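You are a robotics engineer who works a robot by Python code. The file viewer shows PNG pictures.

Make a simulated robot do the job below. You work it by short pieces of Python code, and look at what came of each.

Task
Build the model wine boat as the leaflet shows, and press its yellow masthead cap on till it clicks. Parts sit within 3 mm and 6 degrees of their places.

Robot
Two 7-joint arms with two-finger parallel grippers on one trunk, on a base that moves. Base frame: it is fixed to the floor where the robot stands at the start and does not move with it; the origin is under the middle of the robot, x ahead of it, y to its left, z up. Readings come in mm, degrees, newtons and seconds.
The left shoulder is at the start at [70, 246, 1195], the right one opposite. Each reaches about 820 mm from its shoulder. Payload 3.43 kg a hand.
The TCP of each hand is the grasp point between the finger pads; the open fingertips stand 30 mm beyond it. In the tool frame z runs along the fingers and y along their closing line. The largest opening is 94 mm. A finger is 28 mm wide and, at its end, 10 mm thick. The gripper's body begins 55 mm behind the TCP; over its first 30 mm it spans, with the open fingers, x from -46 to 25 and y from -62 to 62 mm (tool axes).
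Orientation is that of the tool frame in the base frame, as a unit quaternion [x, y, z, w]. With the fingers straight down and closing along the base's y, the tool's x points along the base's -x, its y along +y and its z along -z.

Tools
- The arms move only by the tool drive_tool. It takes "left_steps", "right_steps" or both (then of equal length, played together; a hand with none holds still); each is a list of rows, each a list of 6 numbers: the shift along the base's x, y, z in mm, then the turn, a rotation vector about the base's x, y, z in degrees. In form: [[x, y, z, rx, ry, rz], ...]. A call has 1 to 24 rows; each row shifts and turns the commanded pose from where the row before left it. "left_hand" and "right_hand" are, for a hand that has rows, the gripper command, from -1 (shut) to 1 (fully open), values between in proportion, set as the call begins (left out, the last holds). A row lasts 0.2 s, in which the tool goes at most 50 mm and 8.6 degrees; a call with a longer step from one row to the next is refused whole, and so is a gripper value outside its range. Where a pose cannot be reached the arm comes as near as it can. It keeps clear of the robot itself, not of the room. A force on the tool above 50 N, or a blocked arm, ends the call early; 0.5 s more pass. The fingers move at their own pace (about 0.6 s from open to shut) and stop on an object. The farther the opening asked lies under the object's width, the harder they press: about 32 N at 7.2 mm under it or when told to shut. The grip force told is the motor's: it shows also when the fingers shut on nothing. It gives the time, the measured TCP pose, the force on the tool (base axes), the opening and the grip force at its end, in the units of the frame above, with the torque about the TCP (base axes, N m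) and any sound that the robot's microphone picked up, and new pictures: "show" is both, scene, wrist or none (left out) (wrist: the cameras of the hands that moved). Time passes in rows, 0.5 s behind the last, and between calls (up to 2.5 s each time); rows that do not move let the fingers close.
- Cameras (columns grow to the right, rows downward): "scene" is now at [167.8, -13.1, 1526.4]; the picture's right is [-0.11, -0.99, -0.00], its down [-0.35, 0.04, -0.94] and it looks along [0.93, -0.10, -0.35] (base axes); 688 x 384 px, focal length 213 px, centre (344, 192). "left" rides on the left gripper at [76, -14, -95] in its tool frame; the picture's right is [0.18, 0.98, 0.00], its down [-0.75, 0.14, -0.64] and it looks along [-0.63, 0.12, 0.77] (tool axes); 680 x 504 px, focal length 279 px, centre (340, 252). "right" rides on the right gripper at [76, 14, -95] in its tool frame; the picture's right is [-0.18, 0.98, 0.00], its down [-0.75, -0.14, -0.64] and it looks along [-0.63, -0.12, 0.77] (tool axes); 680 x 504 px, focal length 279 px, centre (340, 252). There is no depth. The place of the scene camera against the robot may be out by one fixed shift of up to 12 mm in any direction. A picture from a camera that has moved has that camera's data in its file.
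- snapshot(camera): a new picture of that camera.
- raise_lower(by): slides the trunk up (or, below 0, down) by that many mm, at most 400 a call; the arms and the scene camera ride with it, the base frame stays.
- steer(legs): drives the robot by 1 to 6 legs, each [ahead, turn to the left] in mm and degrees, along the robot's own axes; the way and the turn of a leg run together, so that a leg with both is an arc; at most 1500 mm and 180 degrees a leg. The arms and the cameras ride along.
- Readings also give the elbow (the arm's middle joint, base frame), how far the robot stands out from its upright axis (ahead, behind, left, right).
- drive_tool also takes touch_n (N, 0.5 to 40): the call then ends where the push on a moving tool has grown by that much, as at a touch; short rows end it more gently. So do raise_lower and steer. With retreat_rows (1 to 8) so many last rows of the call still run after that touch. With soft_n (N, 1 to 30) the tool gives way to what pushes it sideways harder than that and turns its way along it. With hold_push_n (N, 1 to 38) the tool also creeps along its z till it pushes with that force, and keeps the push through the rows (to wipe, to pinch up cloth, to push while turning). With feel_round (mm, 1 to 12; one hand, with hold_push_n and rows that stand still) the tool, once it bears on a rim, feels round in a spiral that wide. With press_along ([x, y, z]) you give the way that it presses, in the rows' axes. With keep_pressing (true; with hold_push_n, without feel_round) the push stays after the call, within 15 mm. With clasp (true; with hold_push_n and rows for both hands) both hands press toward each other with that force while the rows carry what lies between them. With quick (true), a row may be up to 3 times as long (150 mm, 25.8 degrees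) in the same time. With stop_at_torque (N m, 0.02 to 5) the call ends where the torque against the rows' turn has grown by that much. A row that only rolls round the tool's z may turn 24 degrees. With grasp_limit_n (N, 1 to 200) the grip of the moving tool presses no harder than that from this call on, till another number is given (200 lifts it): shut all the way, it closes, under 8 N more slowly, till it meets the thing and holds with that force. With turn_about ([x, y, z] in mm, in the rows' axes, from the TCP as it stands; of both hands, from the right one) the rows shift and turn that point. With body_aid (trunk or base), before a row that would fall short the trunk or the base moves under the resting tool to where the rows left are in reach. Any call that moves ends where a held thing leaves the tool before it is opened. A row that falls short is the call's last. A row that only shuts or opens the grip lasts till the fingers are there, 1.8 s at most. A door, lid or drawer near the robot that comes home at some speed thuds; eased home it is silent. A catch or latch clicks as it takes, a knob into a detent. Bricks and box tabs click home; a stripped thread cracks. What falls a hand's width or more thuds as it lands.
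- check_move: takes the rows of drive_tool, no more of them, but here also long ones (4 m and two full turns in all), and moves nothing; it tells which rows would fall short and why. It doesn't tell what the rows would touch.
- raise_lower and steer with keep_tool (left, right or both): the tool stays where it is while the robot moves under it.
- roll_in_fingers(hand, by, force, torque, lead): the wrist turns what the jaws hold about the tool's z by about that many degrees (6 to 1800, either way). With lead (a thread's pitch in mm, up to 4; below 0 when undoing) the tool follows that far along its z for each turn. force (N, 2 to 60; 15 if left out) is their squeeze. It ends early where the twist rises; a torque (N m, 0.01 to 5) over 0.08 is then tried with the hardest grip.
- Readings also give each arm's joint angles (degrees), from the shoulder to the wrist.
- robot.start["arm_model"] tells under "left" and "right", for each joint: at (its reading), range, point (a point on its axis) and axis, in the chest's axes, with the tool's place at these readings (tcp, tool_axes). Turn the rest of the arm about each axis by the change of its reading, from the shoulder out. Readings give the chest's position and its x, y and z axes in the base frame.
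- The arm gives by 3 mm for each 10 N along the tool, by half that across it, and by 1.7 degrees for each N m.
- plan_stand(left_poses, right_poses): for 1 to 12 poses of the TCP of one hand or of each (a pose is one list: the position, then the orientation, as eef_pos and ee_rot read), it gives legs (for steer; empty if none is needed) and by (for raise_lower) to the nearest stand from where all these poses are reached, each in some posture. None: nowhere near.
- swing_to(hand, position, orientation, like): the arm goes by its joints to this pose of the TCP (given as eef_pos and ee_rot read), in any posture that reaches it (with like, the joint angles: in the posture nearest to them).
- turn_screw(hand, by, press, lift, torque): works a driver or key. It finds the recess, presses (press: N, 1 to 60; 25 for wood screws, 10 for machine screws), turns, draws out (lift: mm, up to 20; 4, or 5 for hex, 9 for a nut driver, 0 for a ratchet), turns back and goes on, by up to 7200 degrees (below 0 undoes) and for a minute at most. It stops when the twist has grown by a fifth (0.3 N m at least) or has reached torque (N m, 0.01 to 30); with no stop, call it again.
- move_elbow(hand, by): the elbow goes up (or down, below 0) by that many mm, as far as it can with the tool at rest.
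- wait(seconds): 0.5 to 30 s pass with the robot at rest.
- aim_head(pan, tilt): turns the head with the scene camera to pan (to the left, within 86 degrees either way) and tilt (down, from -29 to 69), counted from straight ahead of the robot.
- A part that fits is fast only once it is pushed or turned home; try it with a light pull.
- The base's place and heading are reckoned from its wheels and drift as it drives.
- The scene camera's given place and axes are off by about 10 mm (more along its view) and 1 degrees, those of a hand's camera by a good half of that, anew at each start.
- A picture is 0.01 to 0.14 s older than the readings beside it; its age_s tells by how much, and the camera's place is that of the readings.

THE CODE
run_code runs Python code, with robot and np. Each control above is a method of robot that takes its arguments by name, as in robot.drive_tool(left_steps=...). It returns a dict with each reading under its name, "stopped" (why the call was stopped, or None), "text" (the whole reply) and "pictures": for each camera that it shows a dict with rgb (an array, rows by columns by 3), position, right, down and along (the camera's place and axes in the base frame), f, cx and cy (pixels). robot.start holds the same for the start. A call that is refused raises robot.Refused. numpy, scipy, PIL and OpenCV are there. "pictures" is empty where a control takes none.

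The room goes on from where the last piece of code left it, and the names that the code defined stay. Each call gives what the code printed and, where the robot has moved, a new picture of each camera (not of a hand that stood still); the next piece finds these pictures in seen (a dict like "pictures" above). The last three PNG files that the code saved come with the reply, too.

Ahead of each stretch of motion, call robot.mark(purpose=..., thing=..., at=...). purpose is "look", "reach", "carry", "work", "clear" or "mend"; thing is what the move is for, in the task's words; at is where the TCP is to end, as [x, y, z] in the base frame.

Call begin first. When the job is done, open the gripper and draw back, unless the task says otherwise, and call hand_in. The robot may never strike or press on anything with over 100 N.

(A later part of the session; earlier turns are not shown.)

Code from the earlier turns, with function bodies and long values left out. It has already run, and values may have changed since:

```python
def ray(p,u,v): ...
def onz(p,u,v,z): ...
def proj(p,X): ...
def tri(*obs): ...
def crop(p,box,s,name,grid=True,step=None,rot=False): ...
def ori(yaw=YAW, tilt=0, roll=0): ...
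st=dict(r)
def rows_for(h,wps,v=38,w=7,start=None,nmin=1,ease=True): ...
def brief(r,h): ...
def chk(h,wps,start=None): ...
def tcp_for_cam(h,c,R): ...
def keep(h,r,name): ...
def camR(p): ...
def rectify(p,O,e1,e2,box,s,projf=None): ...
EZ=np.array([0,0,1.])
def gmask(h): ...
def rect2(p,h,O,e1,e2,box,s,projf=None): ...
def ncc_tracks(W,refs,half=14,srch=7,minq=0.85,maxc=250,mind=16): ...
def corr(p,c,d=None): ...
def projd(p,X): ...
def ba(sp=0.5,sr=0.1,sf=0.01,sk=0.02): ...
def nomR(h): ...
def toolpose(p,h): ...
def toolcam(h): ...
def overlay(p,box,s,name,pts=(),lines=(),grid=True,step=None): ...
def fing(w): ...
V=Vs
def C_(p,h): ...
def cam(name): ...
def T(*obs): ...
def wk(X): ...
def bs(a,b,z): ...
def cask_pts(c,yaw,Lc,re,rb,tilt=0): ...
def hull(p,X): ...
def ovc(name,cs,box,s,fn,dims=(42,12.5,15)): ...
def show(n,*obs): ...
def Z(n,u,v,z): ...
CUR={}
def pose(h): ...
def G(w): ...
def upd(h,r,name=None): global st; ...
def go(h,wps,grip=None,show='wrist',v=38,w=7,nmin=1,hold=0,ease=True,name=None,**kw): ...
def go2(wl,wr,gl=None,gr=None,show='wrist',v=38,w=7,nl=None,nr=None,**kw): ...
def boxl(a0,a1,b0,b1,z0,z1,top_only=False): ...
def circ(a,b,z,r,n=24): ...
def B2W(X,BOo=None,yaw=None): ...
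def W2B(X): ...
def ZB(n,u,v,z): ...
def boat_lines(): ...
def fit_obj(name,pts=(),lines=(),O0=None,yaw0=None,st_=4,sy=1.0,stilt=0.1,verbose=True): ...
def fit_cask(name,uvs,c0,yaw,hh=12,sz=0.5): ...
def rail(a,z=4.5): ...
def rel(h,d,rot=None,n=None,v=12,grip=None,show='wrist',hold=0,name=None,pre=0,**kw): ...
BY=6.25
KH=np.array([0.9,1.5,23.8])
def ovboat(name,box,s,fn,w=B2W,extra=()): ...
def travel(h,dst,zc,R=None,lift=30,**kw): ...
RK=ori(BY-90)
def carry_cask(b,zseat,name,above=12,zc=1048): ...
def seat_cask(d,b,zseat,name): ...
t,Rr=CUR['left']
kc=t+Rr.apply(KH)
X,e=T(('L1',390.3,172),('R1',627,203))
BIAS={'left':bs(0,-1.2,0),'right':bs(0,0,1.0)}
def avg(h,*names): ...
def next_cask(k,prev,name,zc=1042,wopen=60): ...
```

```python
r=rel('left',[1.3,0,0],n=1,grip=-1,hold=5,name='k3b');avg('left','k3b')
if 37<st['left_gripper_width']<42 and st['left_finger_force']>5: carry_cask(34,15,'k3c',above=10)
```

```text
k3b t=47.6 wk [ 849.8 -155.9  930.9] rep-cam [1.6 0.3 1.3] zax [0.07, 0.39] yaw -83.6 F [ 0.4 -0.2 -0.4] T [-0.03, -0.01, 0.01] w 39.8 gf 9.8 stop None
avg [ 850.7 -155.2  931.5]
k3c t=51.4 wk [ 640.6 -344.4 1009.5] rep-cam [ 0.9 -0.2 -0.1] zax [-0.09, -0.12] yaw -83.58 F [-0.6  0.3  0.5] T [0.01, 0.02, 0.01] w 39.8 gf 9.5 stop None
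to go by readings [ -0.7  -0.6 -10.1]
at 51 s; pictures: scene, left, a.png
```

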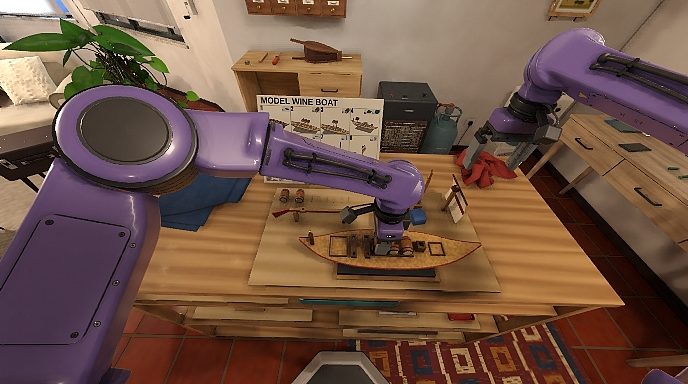

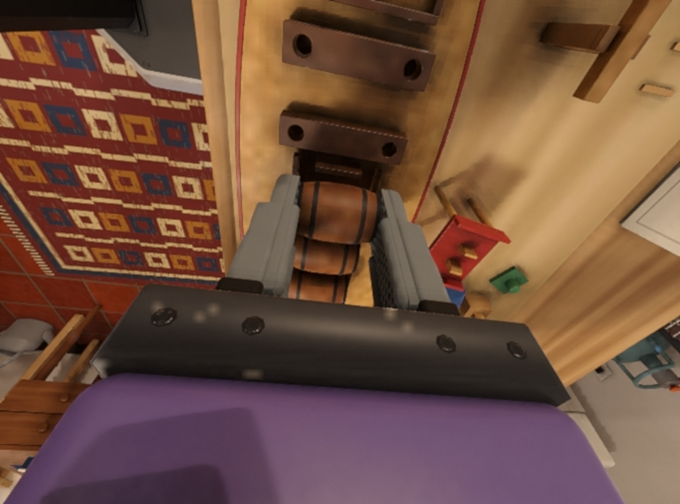

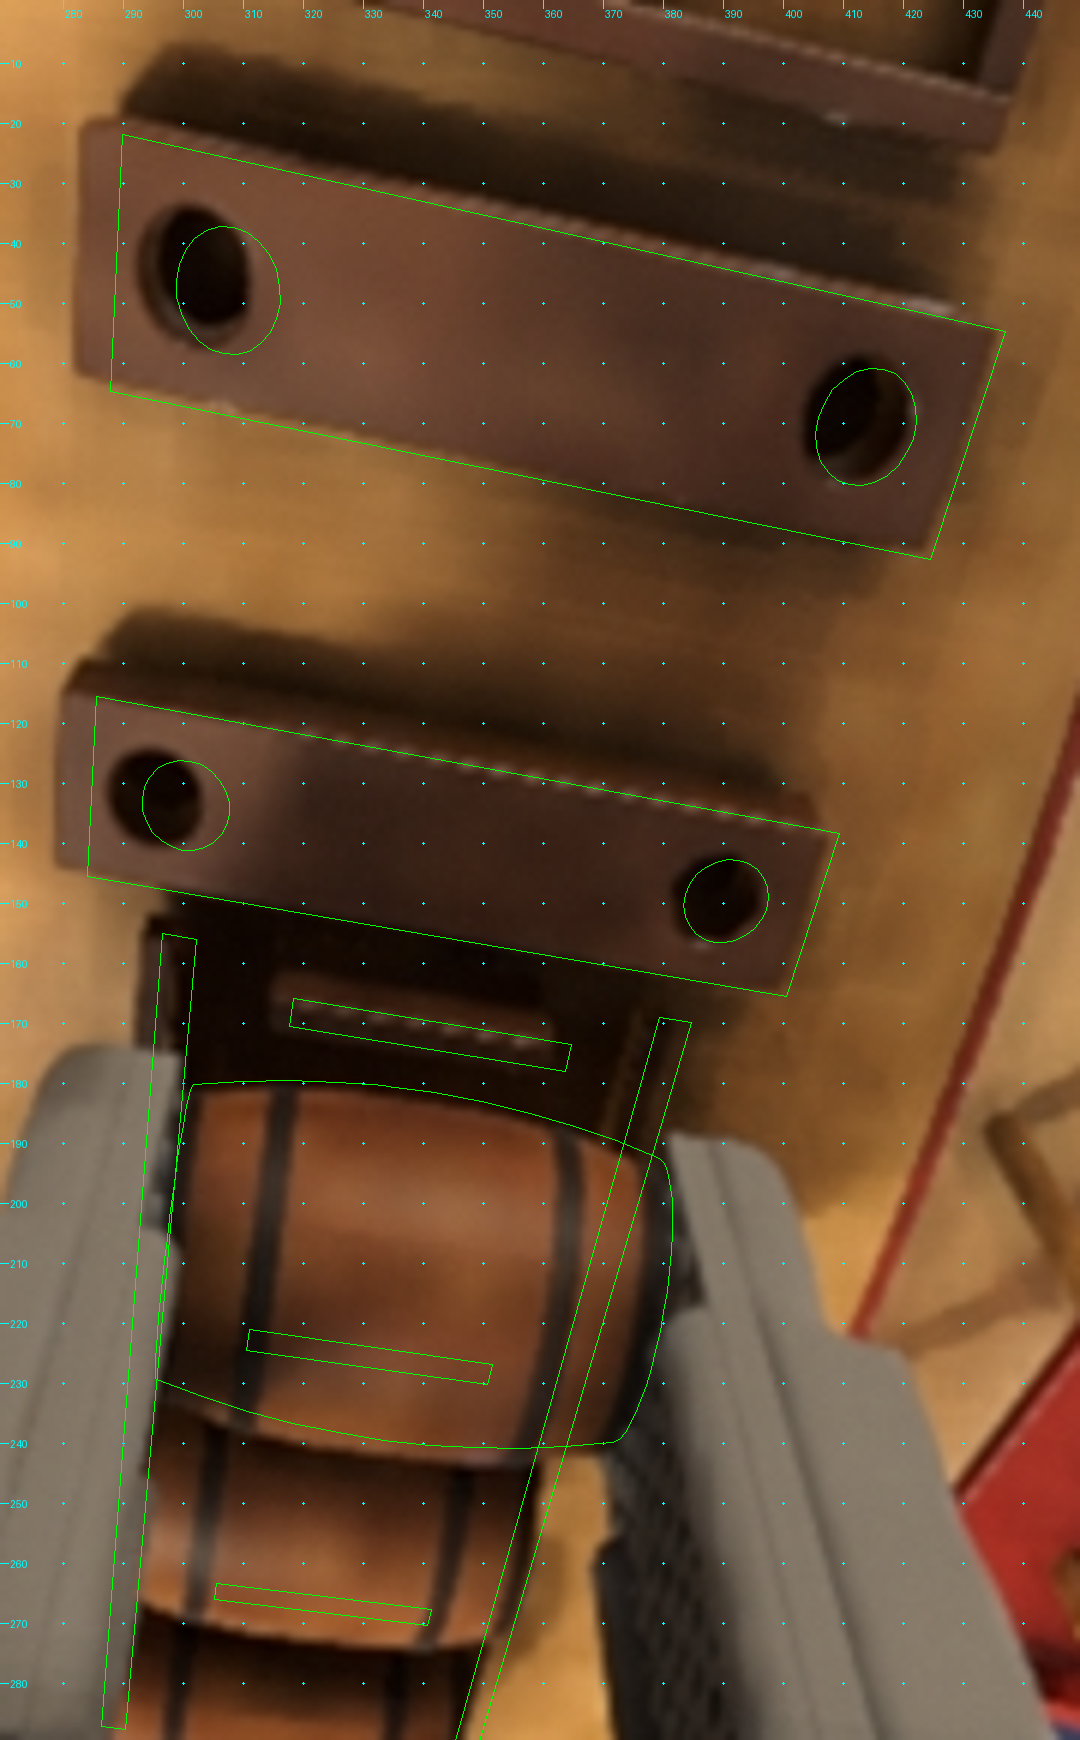

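```python
HA=23.0
def boat_lines():
    L=[]
    for b in (51,17,-17,-51): L+=boxl(-12,12,b-1.25,b+1.25,0,14,True)
    for s in (-1,1): L+=boxl(s*21,s*24,-52,52,0,4.5,True)
    for b in (65,99):
        L+=boxl(-31,31,b-7,b+7,0,10,True)+[circ(s*HA,b,10,3.75) for s in (-1,1)]
    return L
w,xf=fit_obj('k3c',pts=[([-HA,99,10],(302,45.5)),([HA,99,10],(412.5,69.3)),([-HA,65,10],(295.3,132.3)),([HA,65,10],(389.3,149.3)),([-31,106,10],(283,19.5)),([-31,92,10],(281.7,62)),([-31,58,10],(278.7,143.7)),([31,58,10],(400,165.3)),([12,52.25,14],(361.5,174)),([-12,52.25,14],(314.5,166.3))])
t,Rr=CUR['left']
kc=fit_cask('k3c',[(317,181),(364.3,188),(309.5,238),(357,243.7)],t+Rr.apply(KH),BY,hh=12.3)
d=wk(w([0,34,15])-kc);print('to go',d)
```

```text
fit [-1.83, 0.52, 1.16, -0.16, 0.0, -0.01] res px [0.3, 0.1, -0.2, 0.2, 0.5, 0.4, -0.4, 0.1, -0.1, -1.0, -0.4, 0.1, -0.4, 0.6, -0.1, 0.2, 0.4, -0.8, 0.6, -1.0]
cask [-0.01, -1.21, 0.18, 12.38, 14.5] [0.0, -0.0, 0.1, -0.6, 0.4, 0.5, -0.6, 0.0]
to go [-2.4  1.1 -9.1]
at 51 s; pictures: none, as the robot has not moved
```

```python
def seat_cask(d,b,zseat,name):
    r=rel('left',[[d[0],d[1],-3],[0,0,d[2]+3-3]],v=2.2,touch_n=3.5,name=name)
    t,Rr=CUR['left'];kc=t+Rr.apply(KH);e=wk(B2W([0,b,zseat])-kc);print('left to go',e)
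    ovboat(name,(270,60,450,290),5,'a.png',extra=[hull(cam(name),cask_pts(kc,BY,40,12.5,15))]);return e
e=seat_cask([-2.3,0.9,-9.5],34,15,'k3d')
```

```text
k3d t=53.6 wk [ 638.5 -344.1  999.8] rep-cam [ 0.9  0.5 -1.4] zax [0.15, -0.04] yaw -83.56 F [2.7 0.8 1.1] T [0.03, -0.04, 0.0] w 39.8 gf 9.9 stop stopped in row 7 (left hand): the force on the tool changed by as much as was asked; the commanded pose now lies on the row's line, as far along as the tool got
    stopped in row 7 (left hand): the force on the tool changed by as much as was asked; the commanded pose now lies on the row's line, as far along as the tool got
left to go [ 1.3 -1.  -0.4]
at 54 s; pictures: scene, left, a.png
```

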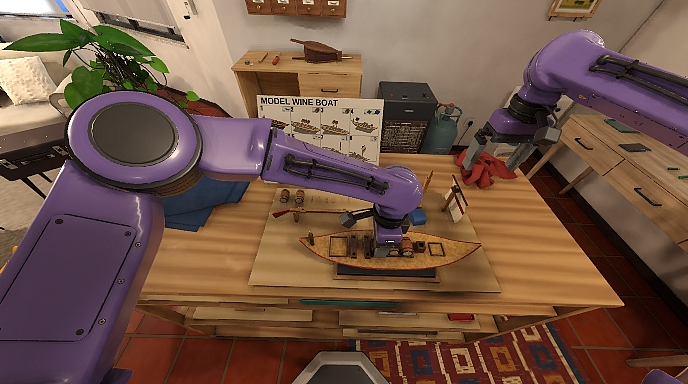

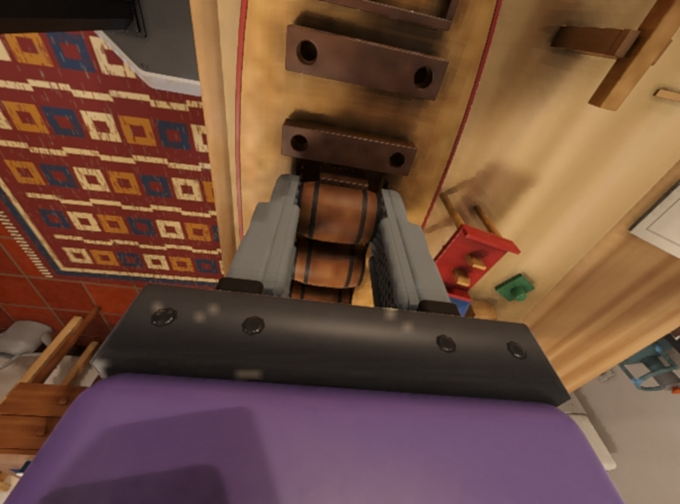

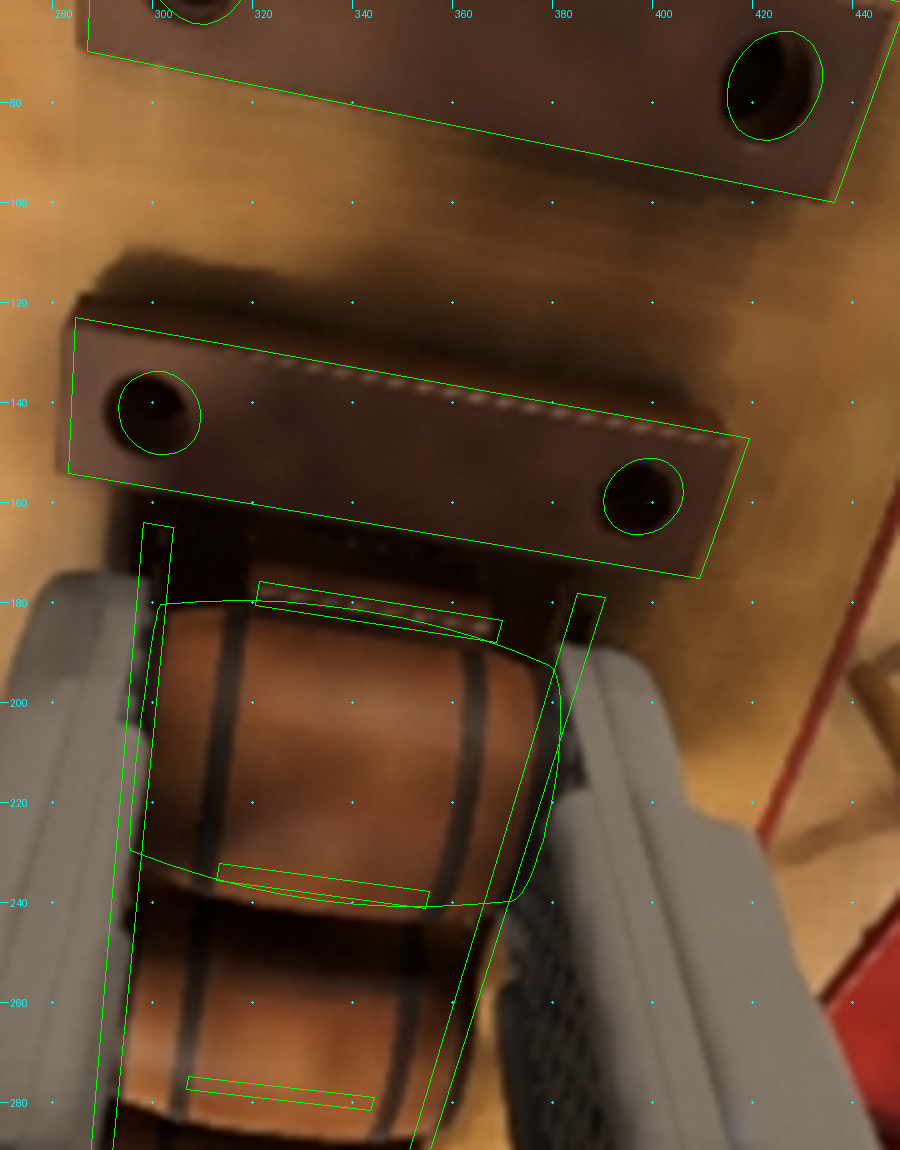

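```python
crop(V['k3a'][0],(190,30,440,160),6,'a.png')
X,e=T(('k3a',228,104),('L1',391,175.5));print('cap top',wk(X),e)
print('cap right edge on board',Z('k3a',257,92,891))
kc4=fit_cask('k3a',[(339.5,53),(405.5,67),(330,137),(388,146)],bs(850.8,-102.2,905.5),BY,hh=12.3);print(wk(kc4))
```

```text
cap top [ 800.2 -111.4  908.6] [0.5, 0.5]
cap right edge on board [ 808.2 -109.5  891. ]
cask [4.43, -0.92, 0.45, 12.81, 14.72] [1.2, 0.5, -0.9, -1.2, 0.1, 0.3, -0.7, 0.1]
[ 855.2 -103.1  906. ]
at 54 s; pictures: a.png
```

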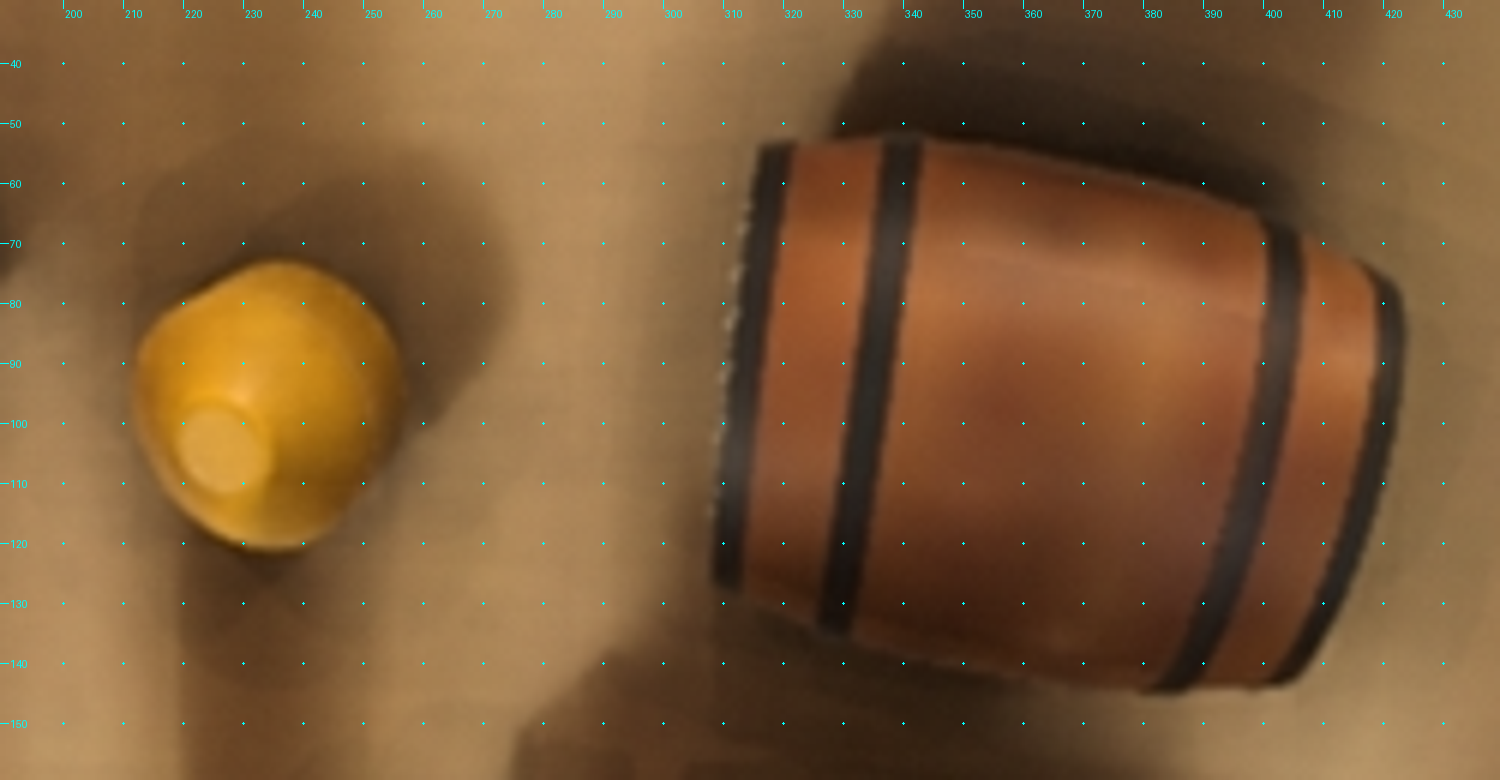

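```python
next_cask([853.3,-102.3,905.3],'k3d','k4a',wopen=54)
```

```text
k4ao t=54.2 wk [ 638.2 -343.8  998. ] rep-cam [1.  0.7 0.4] zax [-0.27, -0.18] yaw -83.65 F [ 0.   0.2 -0.5] T [0.01, -0.05, -0.02] w 53.8 gf 0.0 stop None
avg [ 638.8 -343.1  998.6]
k4a t=57.9 wk [ 852.8 -106.   932.9] rep-cam [ 0.2  0.6 -1. ] zax [0.12, -0.13] yaw -83.55 F [ 0.3  0.2 -0.3] T [0.0, -0.04, -0.02] w 53.8 gf 0.1 stop None
at 58 s; pictures: scene, left, a.png, b.png
```

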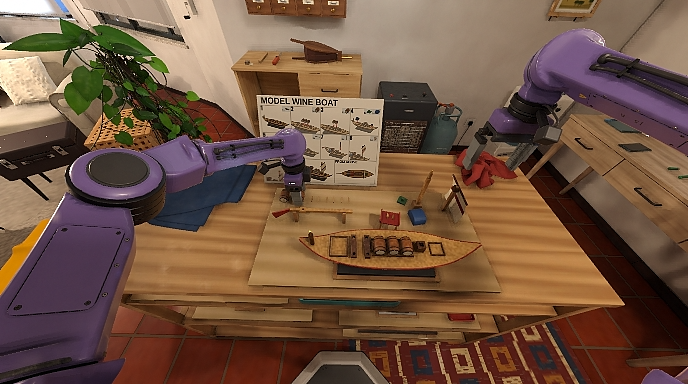

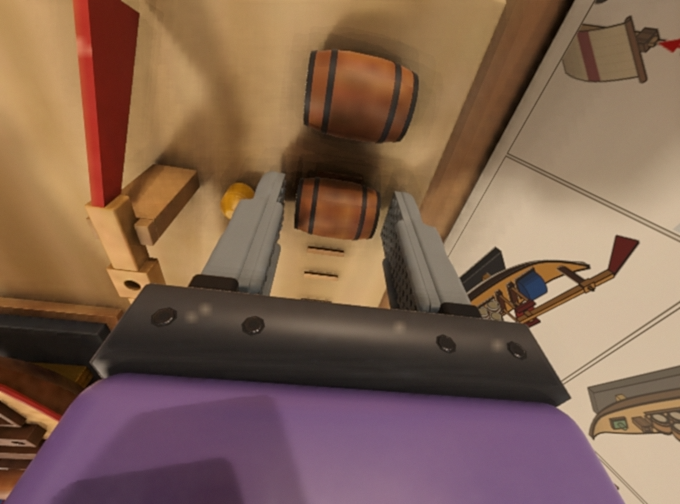

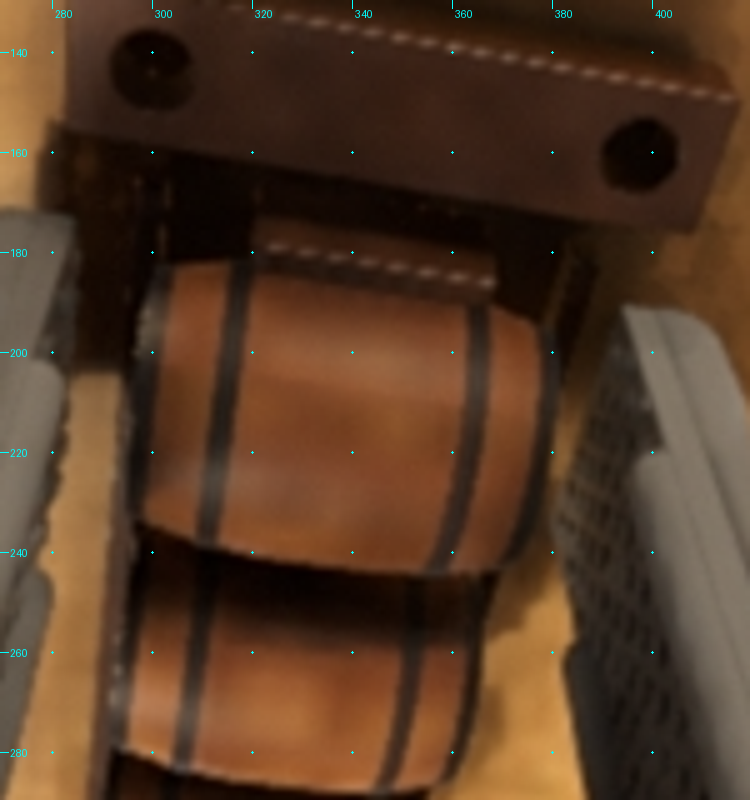

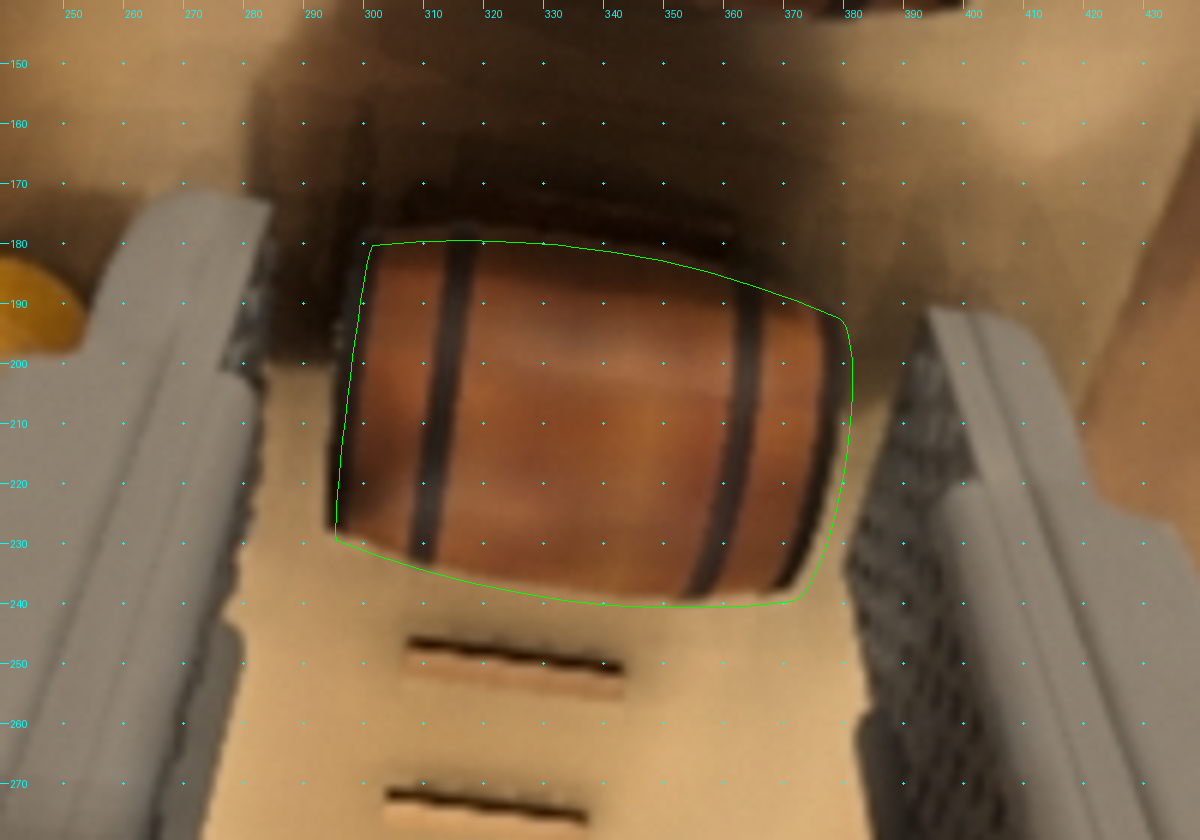

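```python
r=go('left',[],grip=-1,hold=1,name='k4b');avg('left','k4a','k4b')
if 37<st['left_gripper_width']<42 and st['left_finger_force']>5: carry_cask(-17,39.7,'k4c',above=10,zc=1068)
```

```text
k4b t=59.8 wk [ 852.5 -103.   933.3] rep-cam [ 0.6 -1.8 -1. ] zax [0.19, -0.09] yaw -83.58 F [ 0.  -0.7  0.4] T [-0.03, 0.04, -0.03] w 39.9 gf 9.4 stop None
avg [ 852.9 -104.2  932.6]
k4c t=63.4 wk [ 636.4 -396.3 1033.1] rep-cam [1.4 0.2 0. ] zax [-0.04, 0.18] yaw -83.87 F [ 0.4  0.5 -0.8] T [0.0, 0.01, -0.04] w 39.9 gf 9.7 stop None
to go by readings [ 3.   0.1 -8.9]
at 63 s; pictures: scene, left, a.png
```

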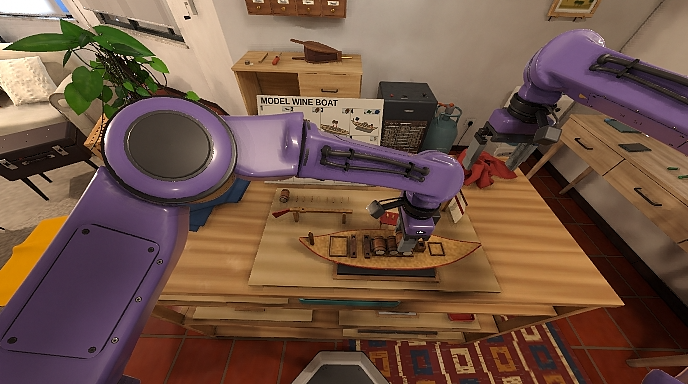

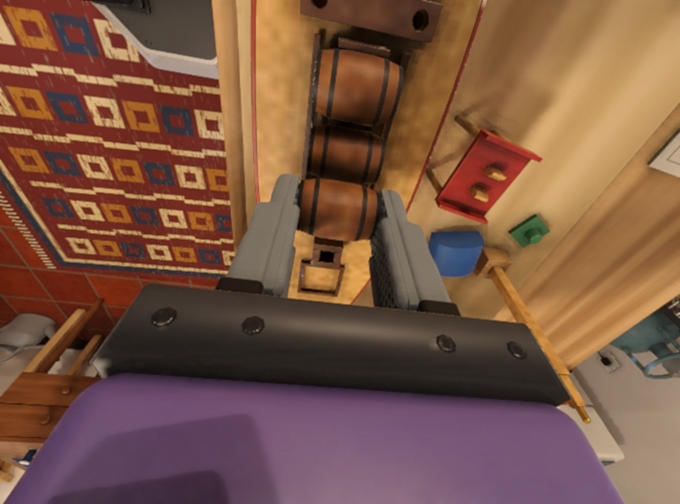

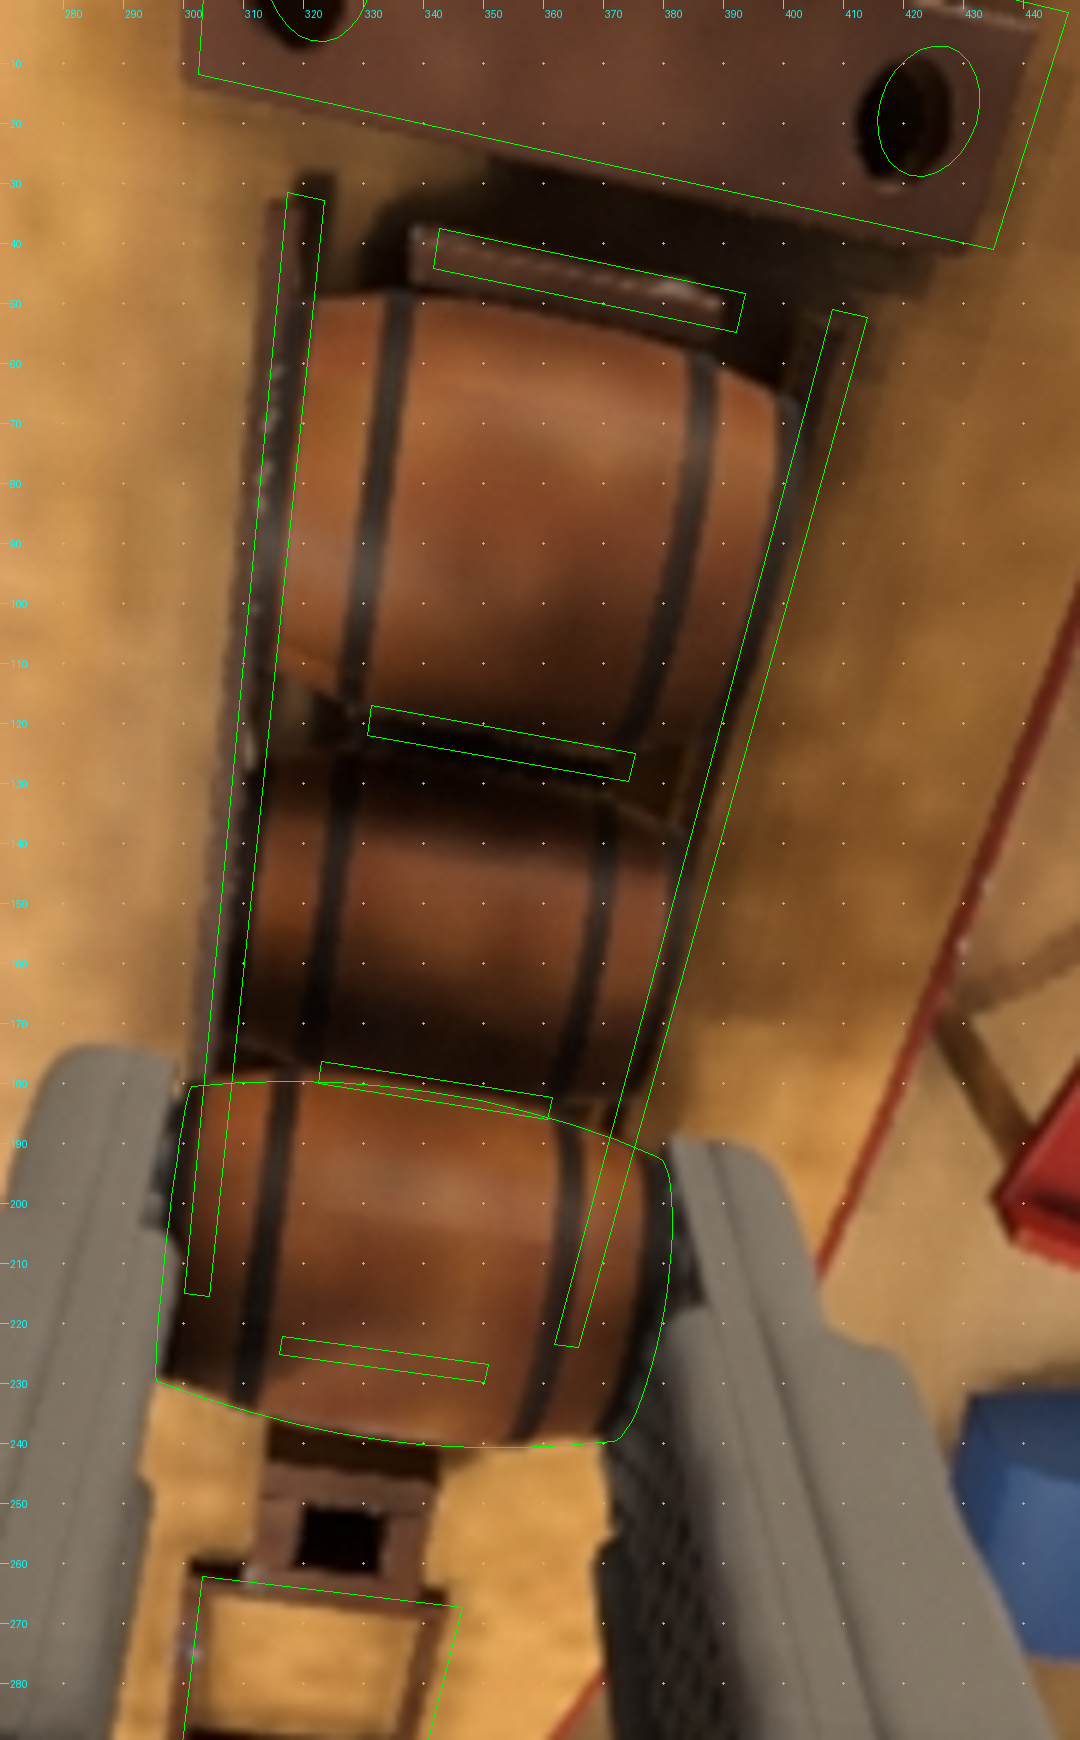

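```python
w,xf=fit_obj('k4c',pts=[([HA,65,10],(420,19.8)),([-31,58,10],(300,13.5)),([31,58,10],(429.5,42)),([-12,52.25,14],(338.5,38.8)),([12,52.25,14],(389.5,49.5)),([-18,-97,4.5],(300.7,262.3)),([18,-97,4.5],(344,267.3))],lines=[(*rail(-24),[(314,33),(301.5,170)])])
t,Rr=CUR['left']
kc=fit_cask('k4c',[(317.5,177.8),(364,185),(310,233.5),(356.5,239.3)],t+Rr.apply(KH+[0,0,2]),BY,hh=12.3)
print('low casks',[wk(fit_cask('k4c',q,w([0,b,15]),BY,hh=12.3)-w([0,0,0])) for q,b in (([(336,47.5),(386,58),(327.5,118),(375,125.5)],34),([(327.5,125),(371,133),(320,177),(362.5,183)],0))])
d=wk(w([0,-17,39.7])-kc);print('to go',d)
```

```text
fit [-1.76, -0.79, -0.85, -0.1, -0.03, -0.0] res px [-0.3, -0.0, -1.1, -0.3, 1.1, 0.5, 0.3, -0.0, 0.0, 0.2, 0.2, -0.3, 0.1, -0.1, -0.2, 0.1]
cask [-0.13, -0.29, 0.02, 12.27, 14.34] [-0.3, 0.0, 0.2, -0.2, 0.3, 0.1, -0.3, 0.1]
cask [-0.29, 0.06, 0.24, 12.26, 14.73] [0.3, 0.4, -0.3, -1.0, 1.2, 0.6, -1.4, -0.2]
cask [0.63, 0.1, -0.05, 12.47, 14.14] [-0.2, -0.1, 0.5, -0.0, 0.0, -0.3, -0.3, 0.5]
low casks [array([ 0.1, 34.1, 15.2]), array([ 0.6,  0.1, 14.9])]
to go [ 1.4 -0.4 -7.8]
at 63 s; pictures: none, as the robot has not moved
```

```python
e=seat_cask([1.6,-0.4,-8.3],-17,39.7,'k4d')
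```

```text
k4d t=65.3 wk [ 639.9 -396.6 1027. ] rep-cam [ 0.4 -0.7 -0.3] zax [0.09, 0.02] yaw -83.93 F [ 0.3  0.3 -1. ] T [-0.01, -0.01, -0.02] w 39.9 gf 9.3 stop stopped in row 6 (left hand): the force on the tool changed by as much as was asked; the commanded pose now lies on the row's line, as far along as the tool got
    stopped in row 6 (left hand): the force on the tool changed by as much as was asked; the commanded pose now lies on the row's line, as far along as the tool got
left to go [-0.6  0.5 -2.9]
at 65 s; pictures: scene, left, a.png
```

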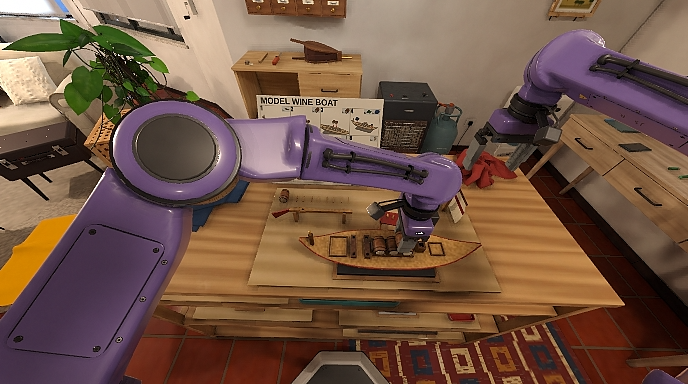

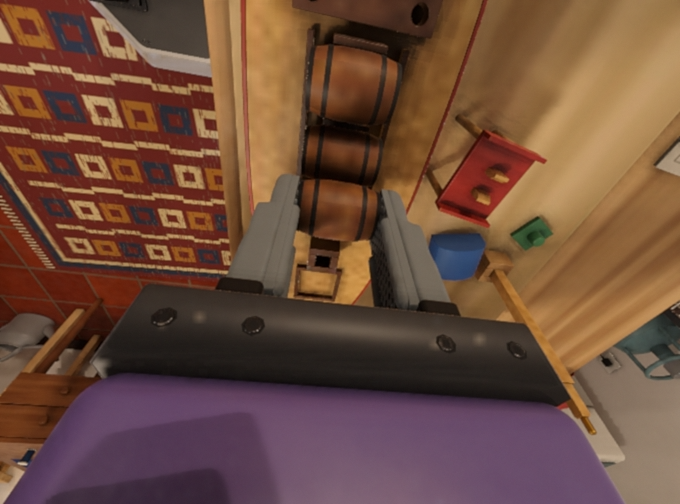

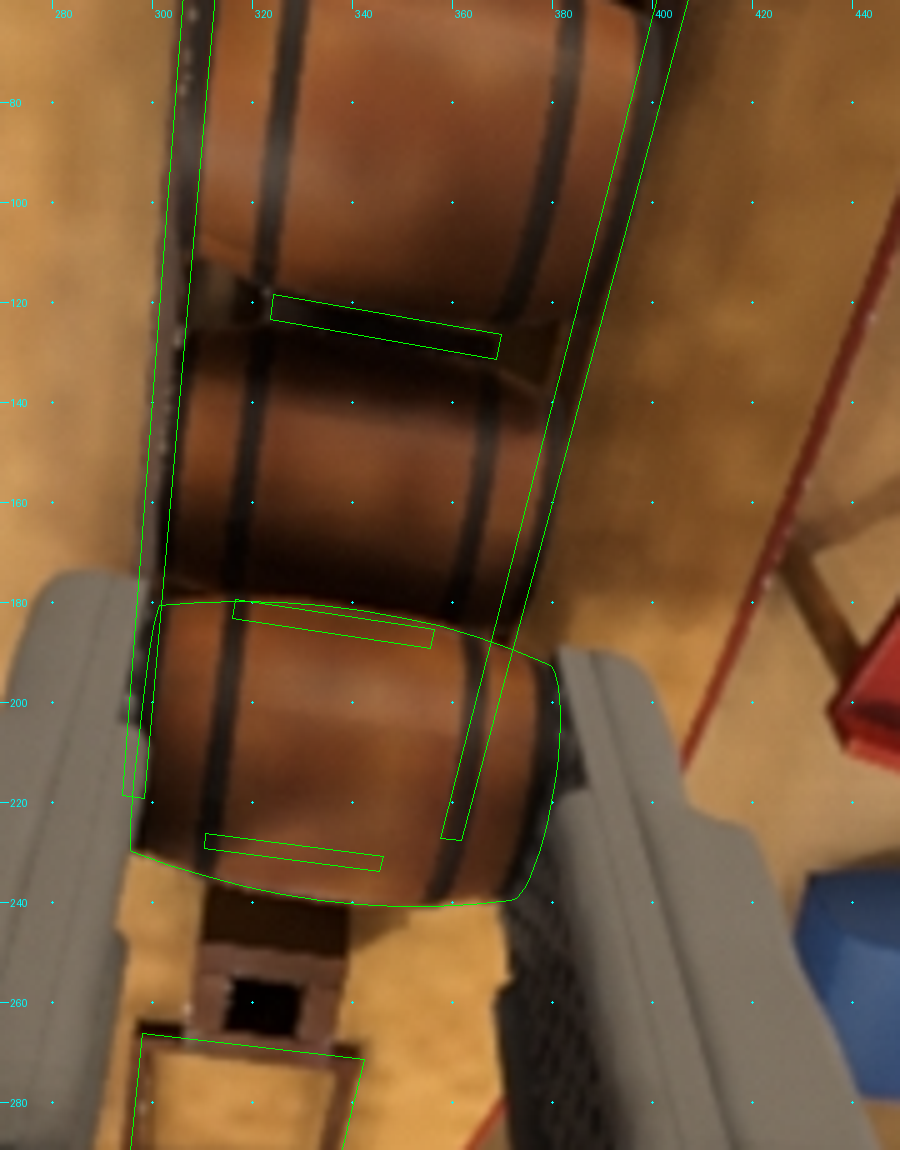

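```python
next_cask([852.6,-49.5,904.0],'k4d','k5a',zc=1062,wopen=56)
```

```text
k5ao t=66.7 wk [ 640.5 -396.8 1025.7] rep-cam [ 0.3 -0.3  0.4] zax [-0.04, -0.17] yaw -83.92 F [-0.2  0.3  0.2] T [0.01, -0.01, -0.02] w 55.9 gf 0.0 stop None
avg [ 640.4 -396.3 1026.4]
k5a t=70.9 wk [852.4 -51.3 929.3] rep-cam [-0.6 -0.7 -0.4] zax [0.12, 0.14] yaw -83.76 F [ 0.3 -0.2  0.9] T [0.0, -0.01, 0.03] w 55.9 gf 0.0 stop None
at 71 s; pictures: scene, left, a.png, b.png
```

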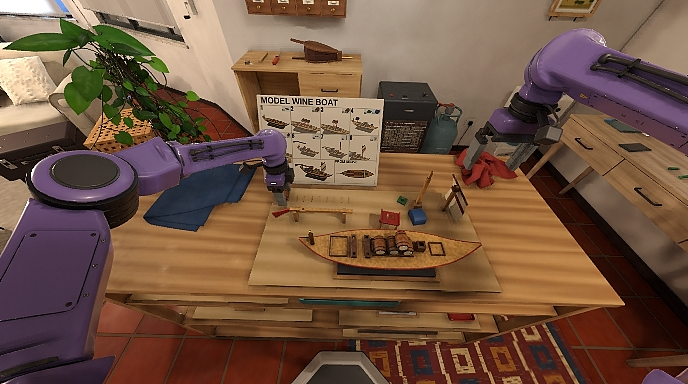

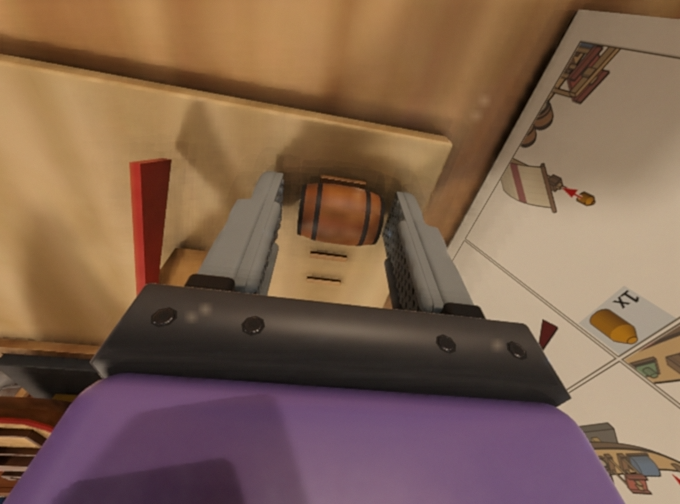

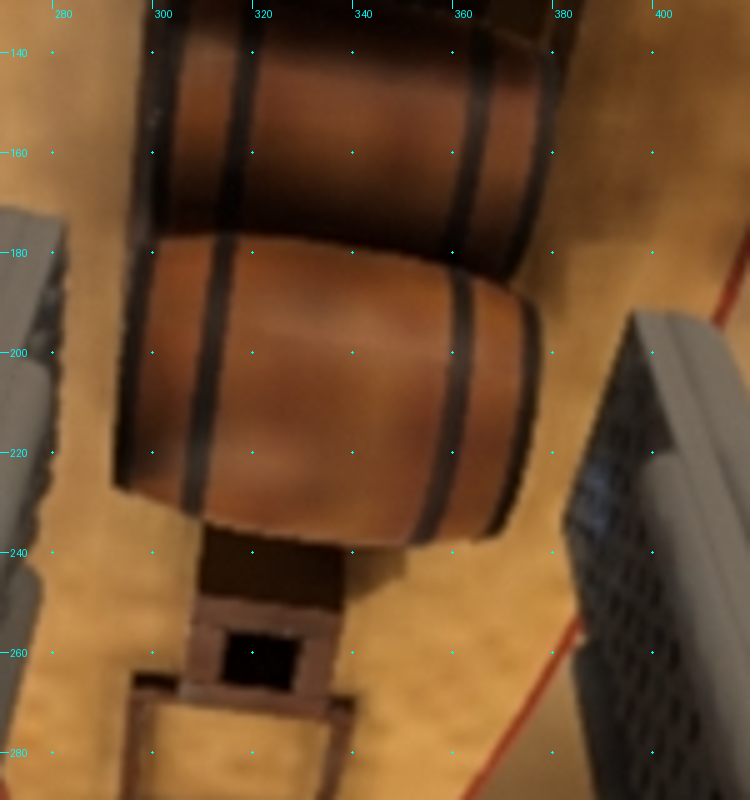

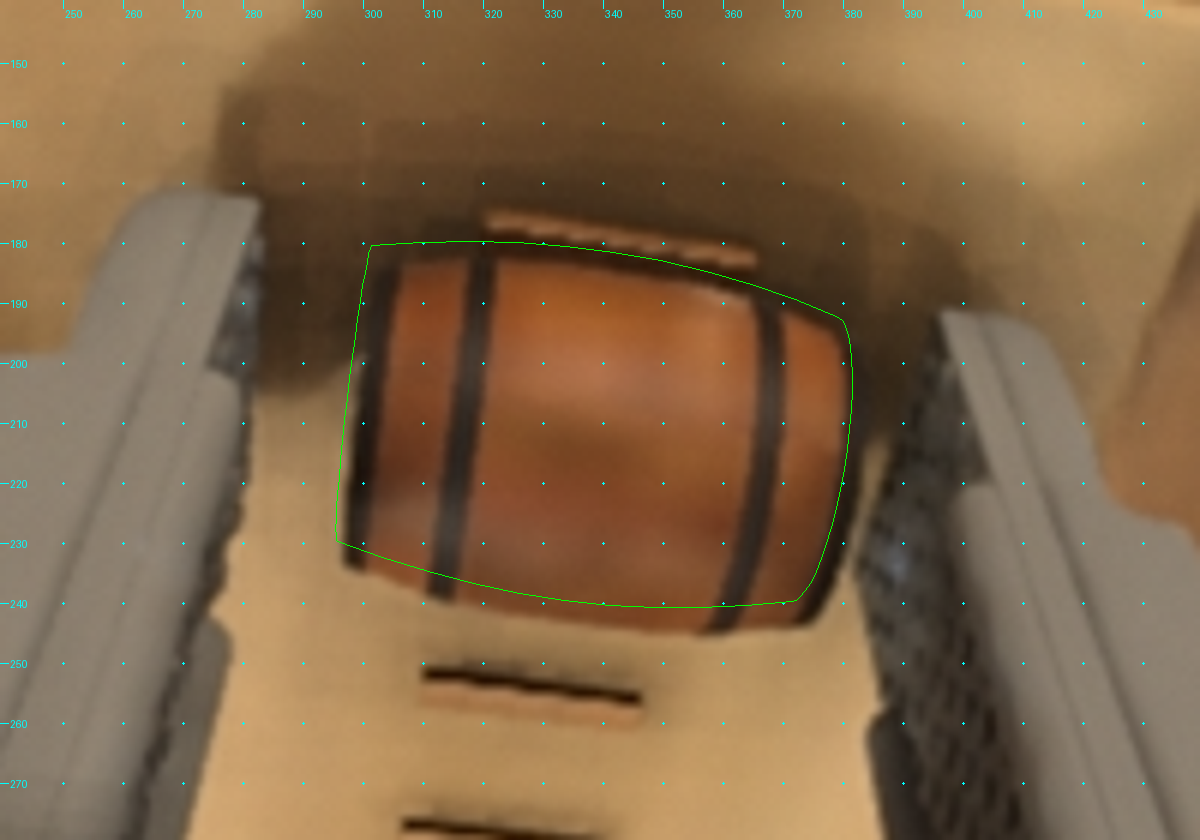

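```python
r=rel('left',[1.0,-1.0,0.7],n=1,grip=-1,hold=5,name='k5b');avg('left','k5b')
if 37<st['left_gripper_width']<42 and st['left_finger_force']>5: carry_cask(17.5,39.7,'k5c',above=11,zc=1068)
```

```text
k5b t=72.7 wk [852.6 -51.8 930.7] rep-cam [ 0.1 -1.  -0.4] zax [0.24, 0.09] yaw -83.74 F [ 0.3 -0.3  1.1] T [-0.03, -0.04, -0.01] w 39.7 gf 9.6 stop None
avg [852.7 -51.7 930.5]
k5c t=77.1 wk [ 639.1 -361.8 1037.2] rep-cam [ 1.3 -2.5 -2.1] zax [-0.24, 0.07] yaw -83.71 F [ 1.  -0.5  0.1] T [0.0, -0.01, -0.02] w 39.7 gf 9.7 stop None
to go by readings [  0.7   0.1 -13. ]
at 77 s; pictures: scene, left, a.png
```

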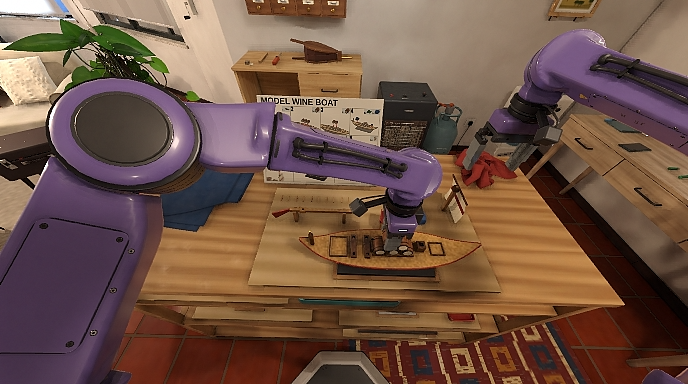

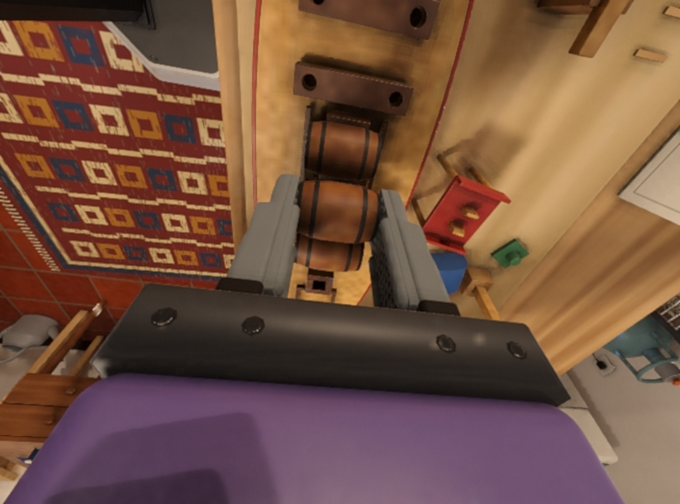

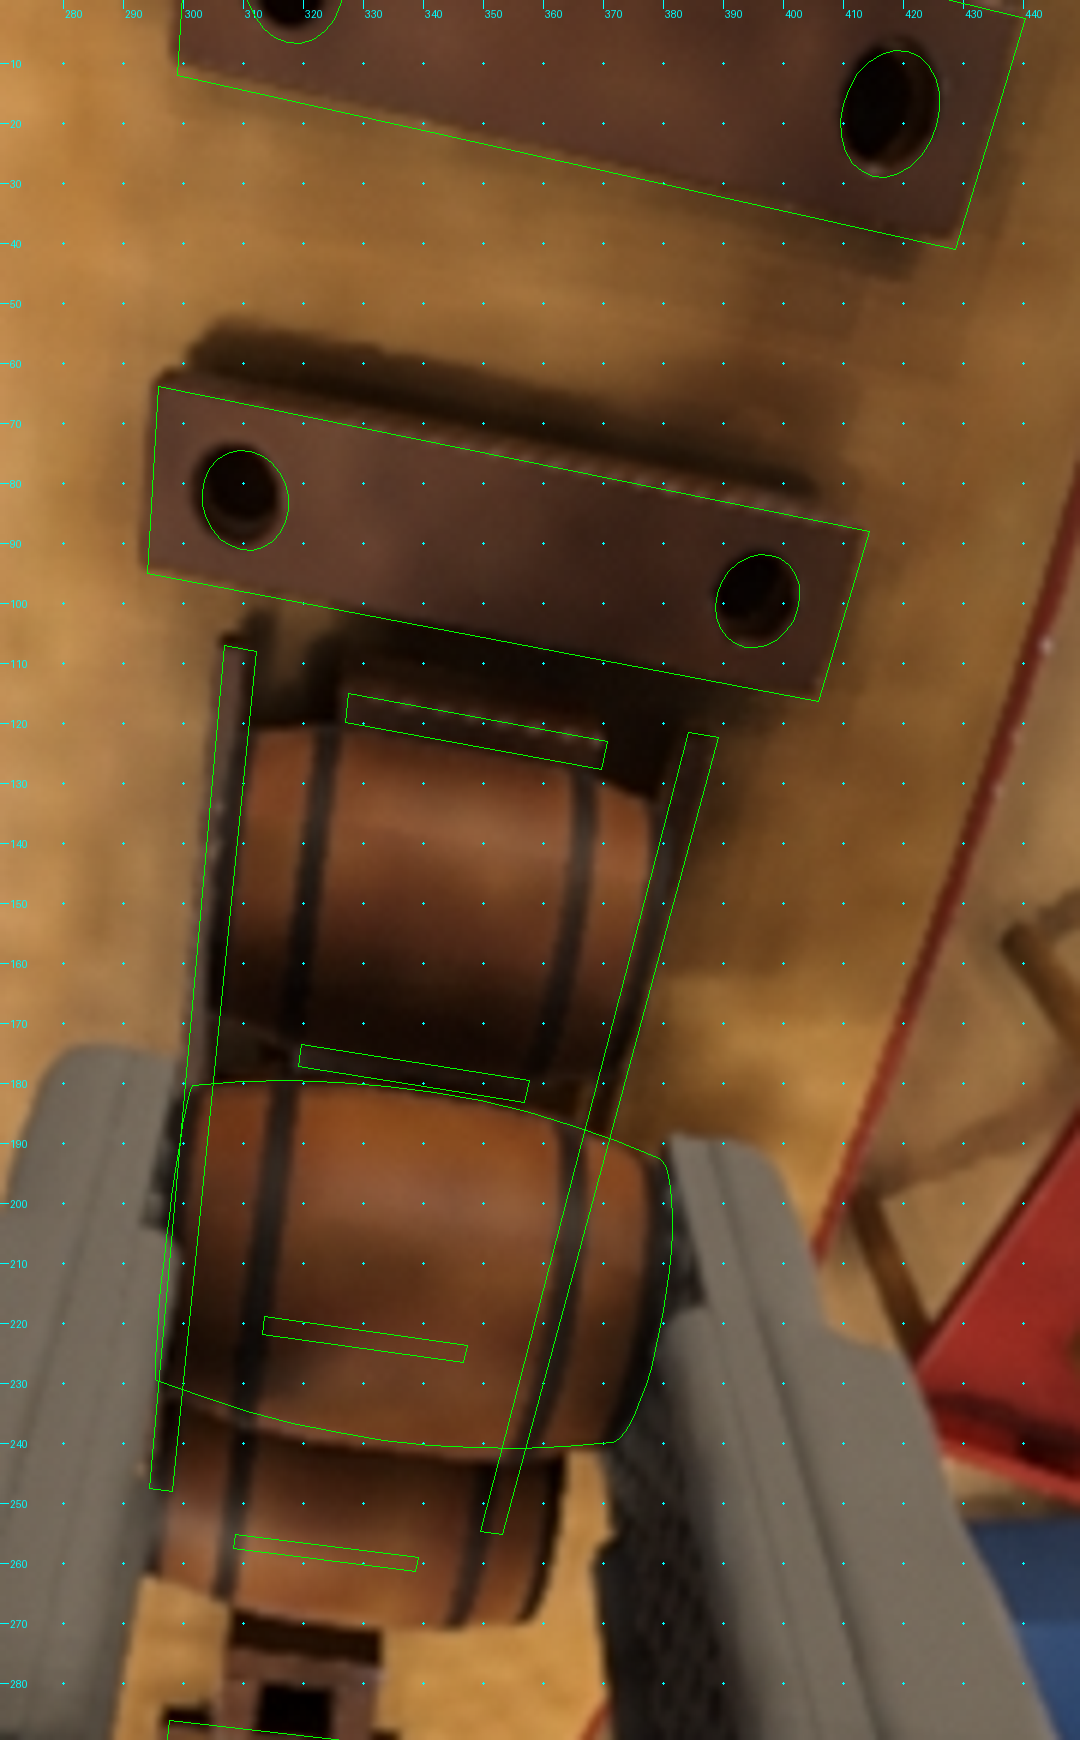

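```python
w,xf=fit_obj('k5c',pts=[([HA,99,10],(417.3,17)),([-HA,65,10],(309,81.7)),([HA,65,10],(395.5,99)),([-31,58,10],(293,94.3)),([-31,92,10],(297.5,10)),([31,92,10],(427.5,39.5)),([-12,52.25,14],(326.5,115)),([12,52.25,14],(369,122.8))],lines=[(*rail(-24),[(305.5,108),(299.5,172)])])
t,Rr=CUR['left']
kc=fit_cask('k5c',[(317,180.3),(364.3,187.3),(310,236.7),(357,242.7)],t+Rr.apply(KH+[0,0,.5]),BY,hh=12.3)
d=wk(w([0,17,40.3])-kc);print('to go',d)
if np.abs(d[:2]).max()<3: e=seat_cask(d,17,40.3,'k5d')
```

```text
fit [-0.79, 0.49, 0.98, -0.05, -0.0, 0.0] res px [-0.1, 0.1, -0.0, 0.3, -0.5, 0.0, -0.5, -0.2, -0.1, 0.2, 0.7, 0.3, -0.1, -0.6, 0.8, -0.3, -0.0, 0.4]
cask [0.02, -0.99, 0.12, 12.35, 14.44] [0.2, -0.1, -0.1, -0.4, 0.4, 0.4, -0.5, -0.1]
to go [ -0.    1.1 -11.1]
k5d t=79.5 wk [ 638.3 -361.2 1024.2] rep-cam [ 1.9 -0.7 -0.4] zax [-0.1, -0.04] yaw -83.77 F [0.  0.2 0.7] T [0.0, -0.05, -0.04] w 39.6 gf 9.6 stop stopped in row 8 (left hand): the force on the tool changed by as much as was asked; the commanded pose now lies on the row's line, as far along as the tool got
    stopped in row 8 (left hand): the force on the tool changed by as much as was asked; the commanded pose now lies on the row's line, as far along as the tool got
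left to go [ 1.5 -0.9  0.5]
at 80 s; pictures: scene, left, a.png
```

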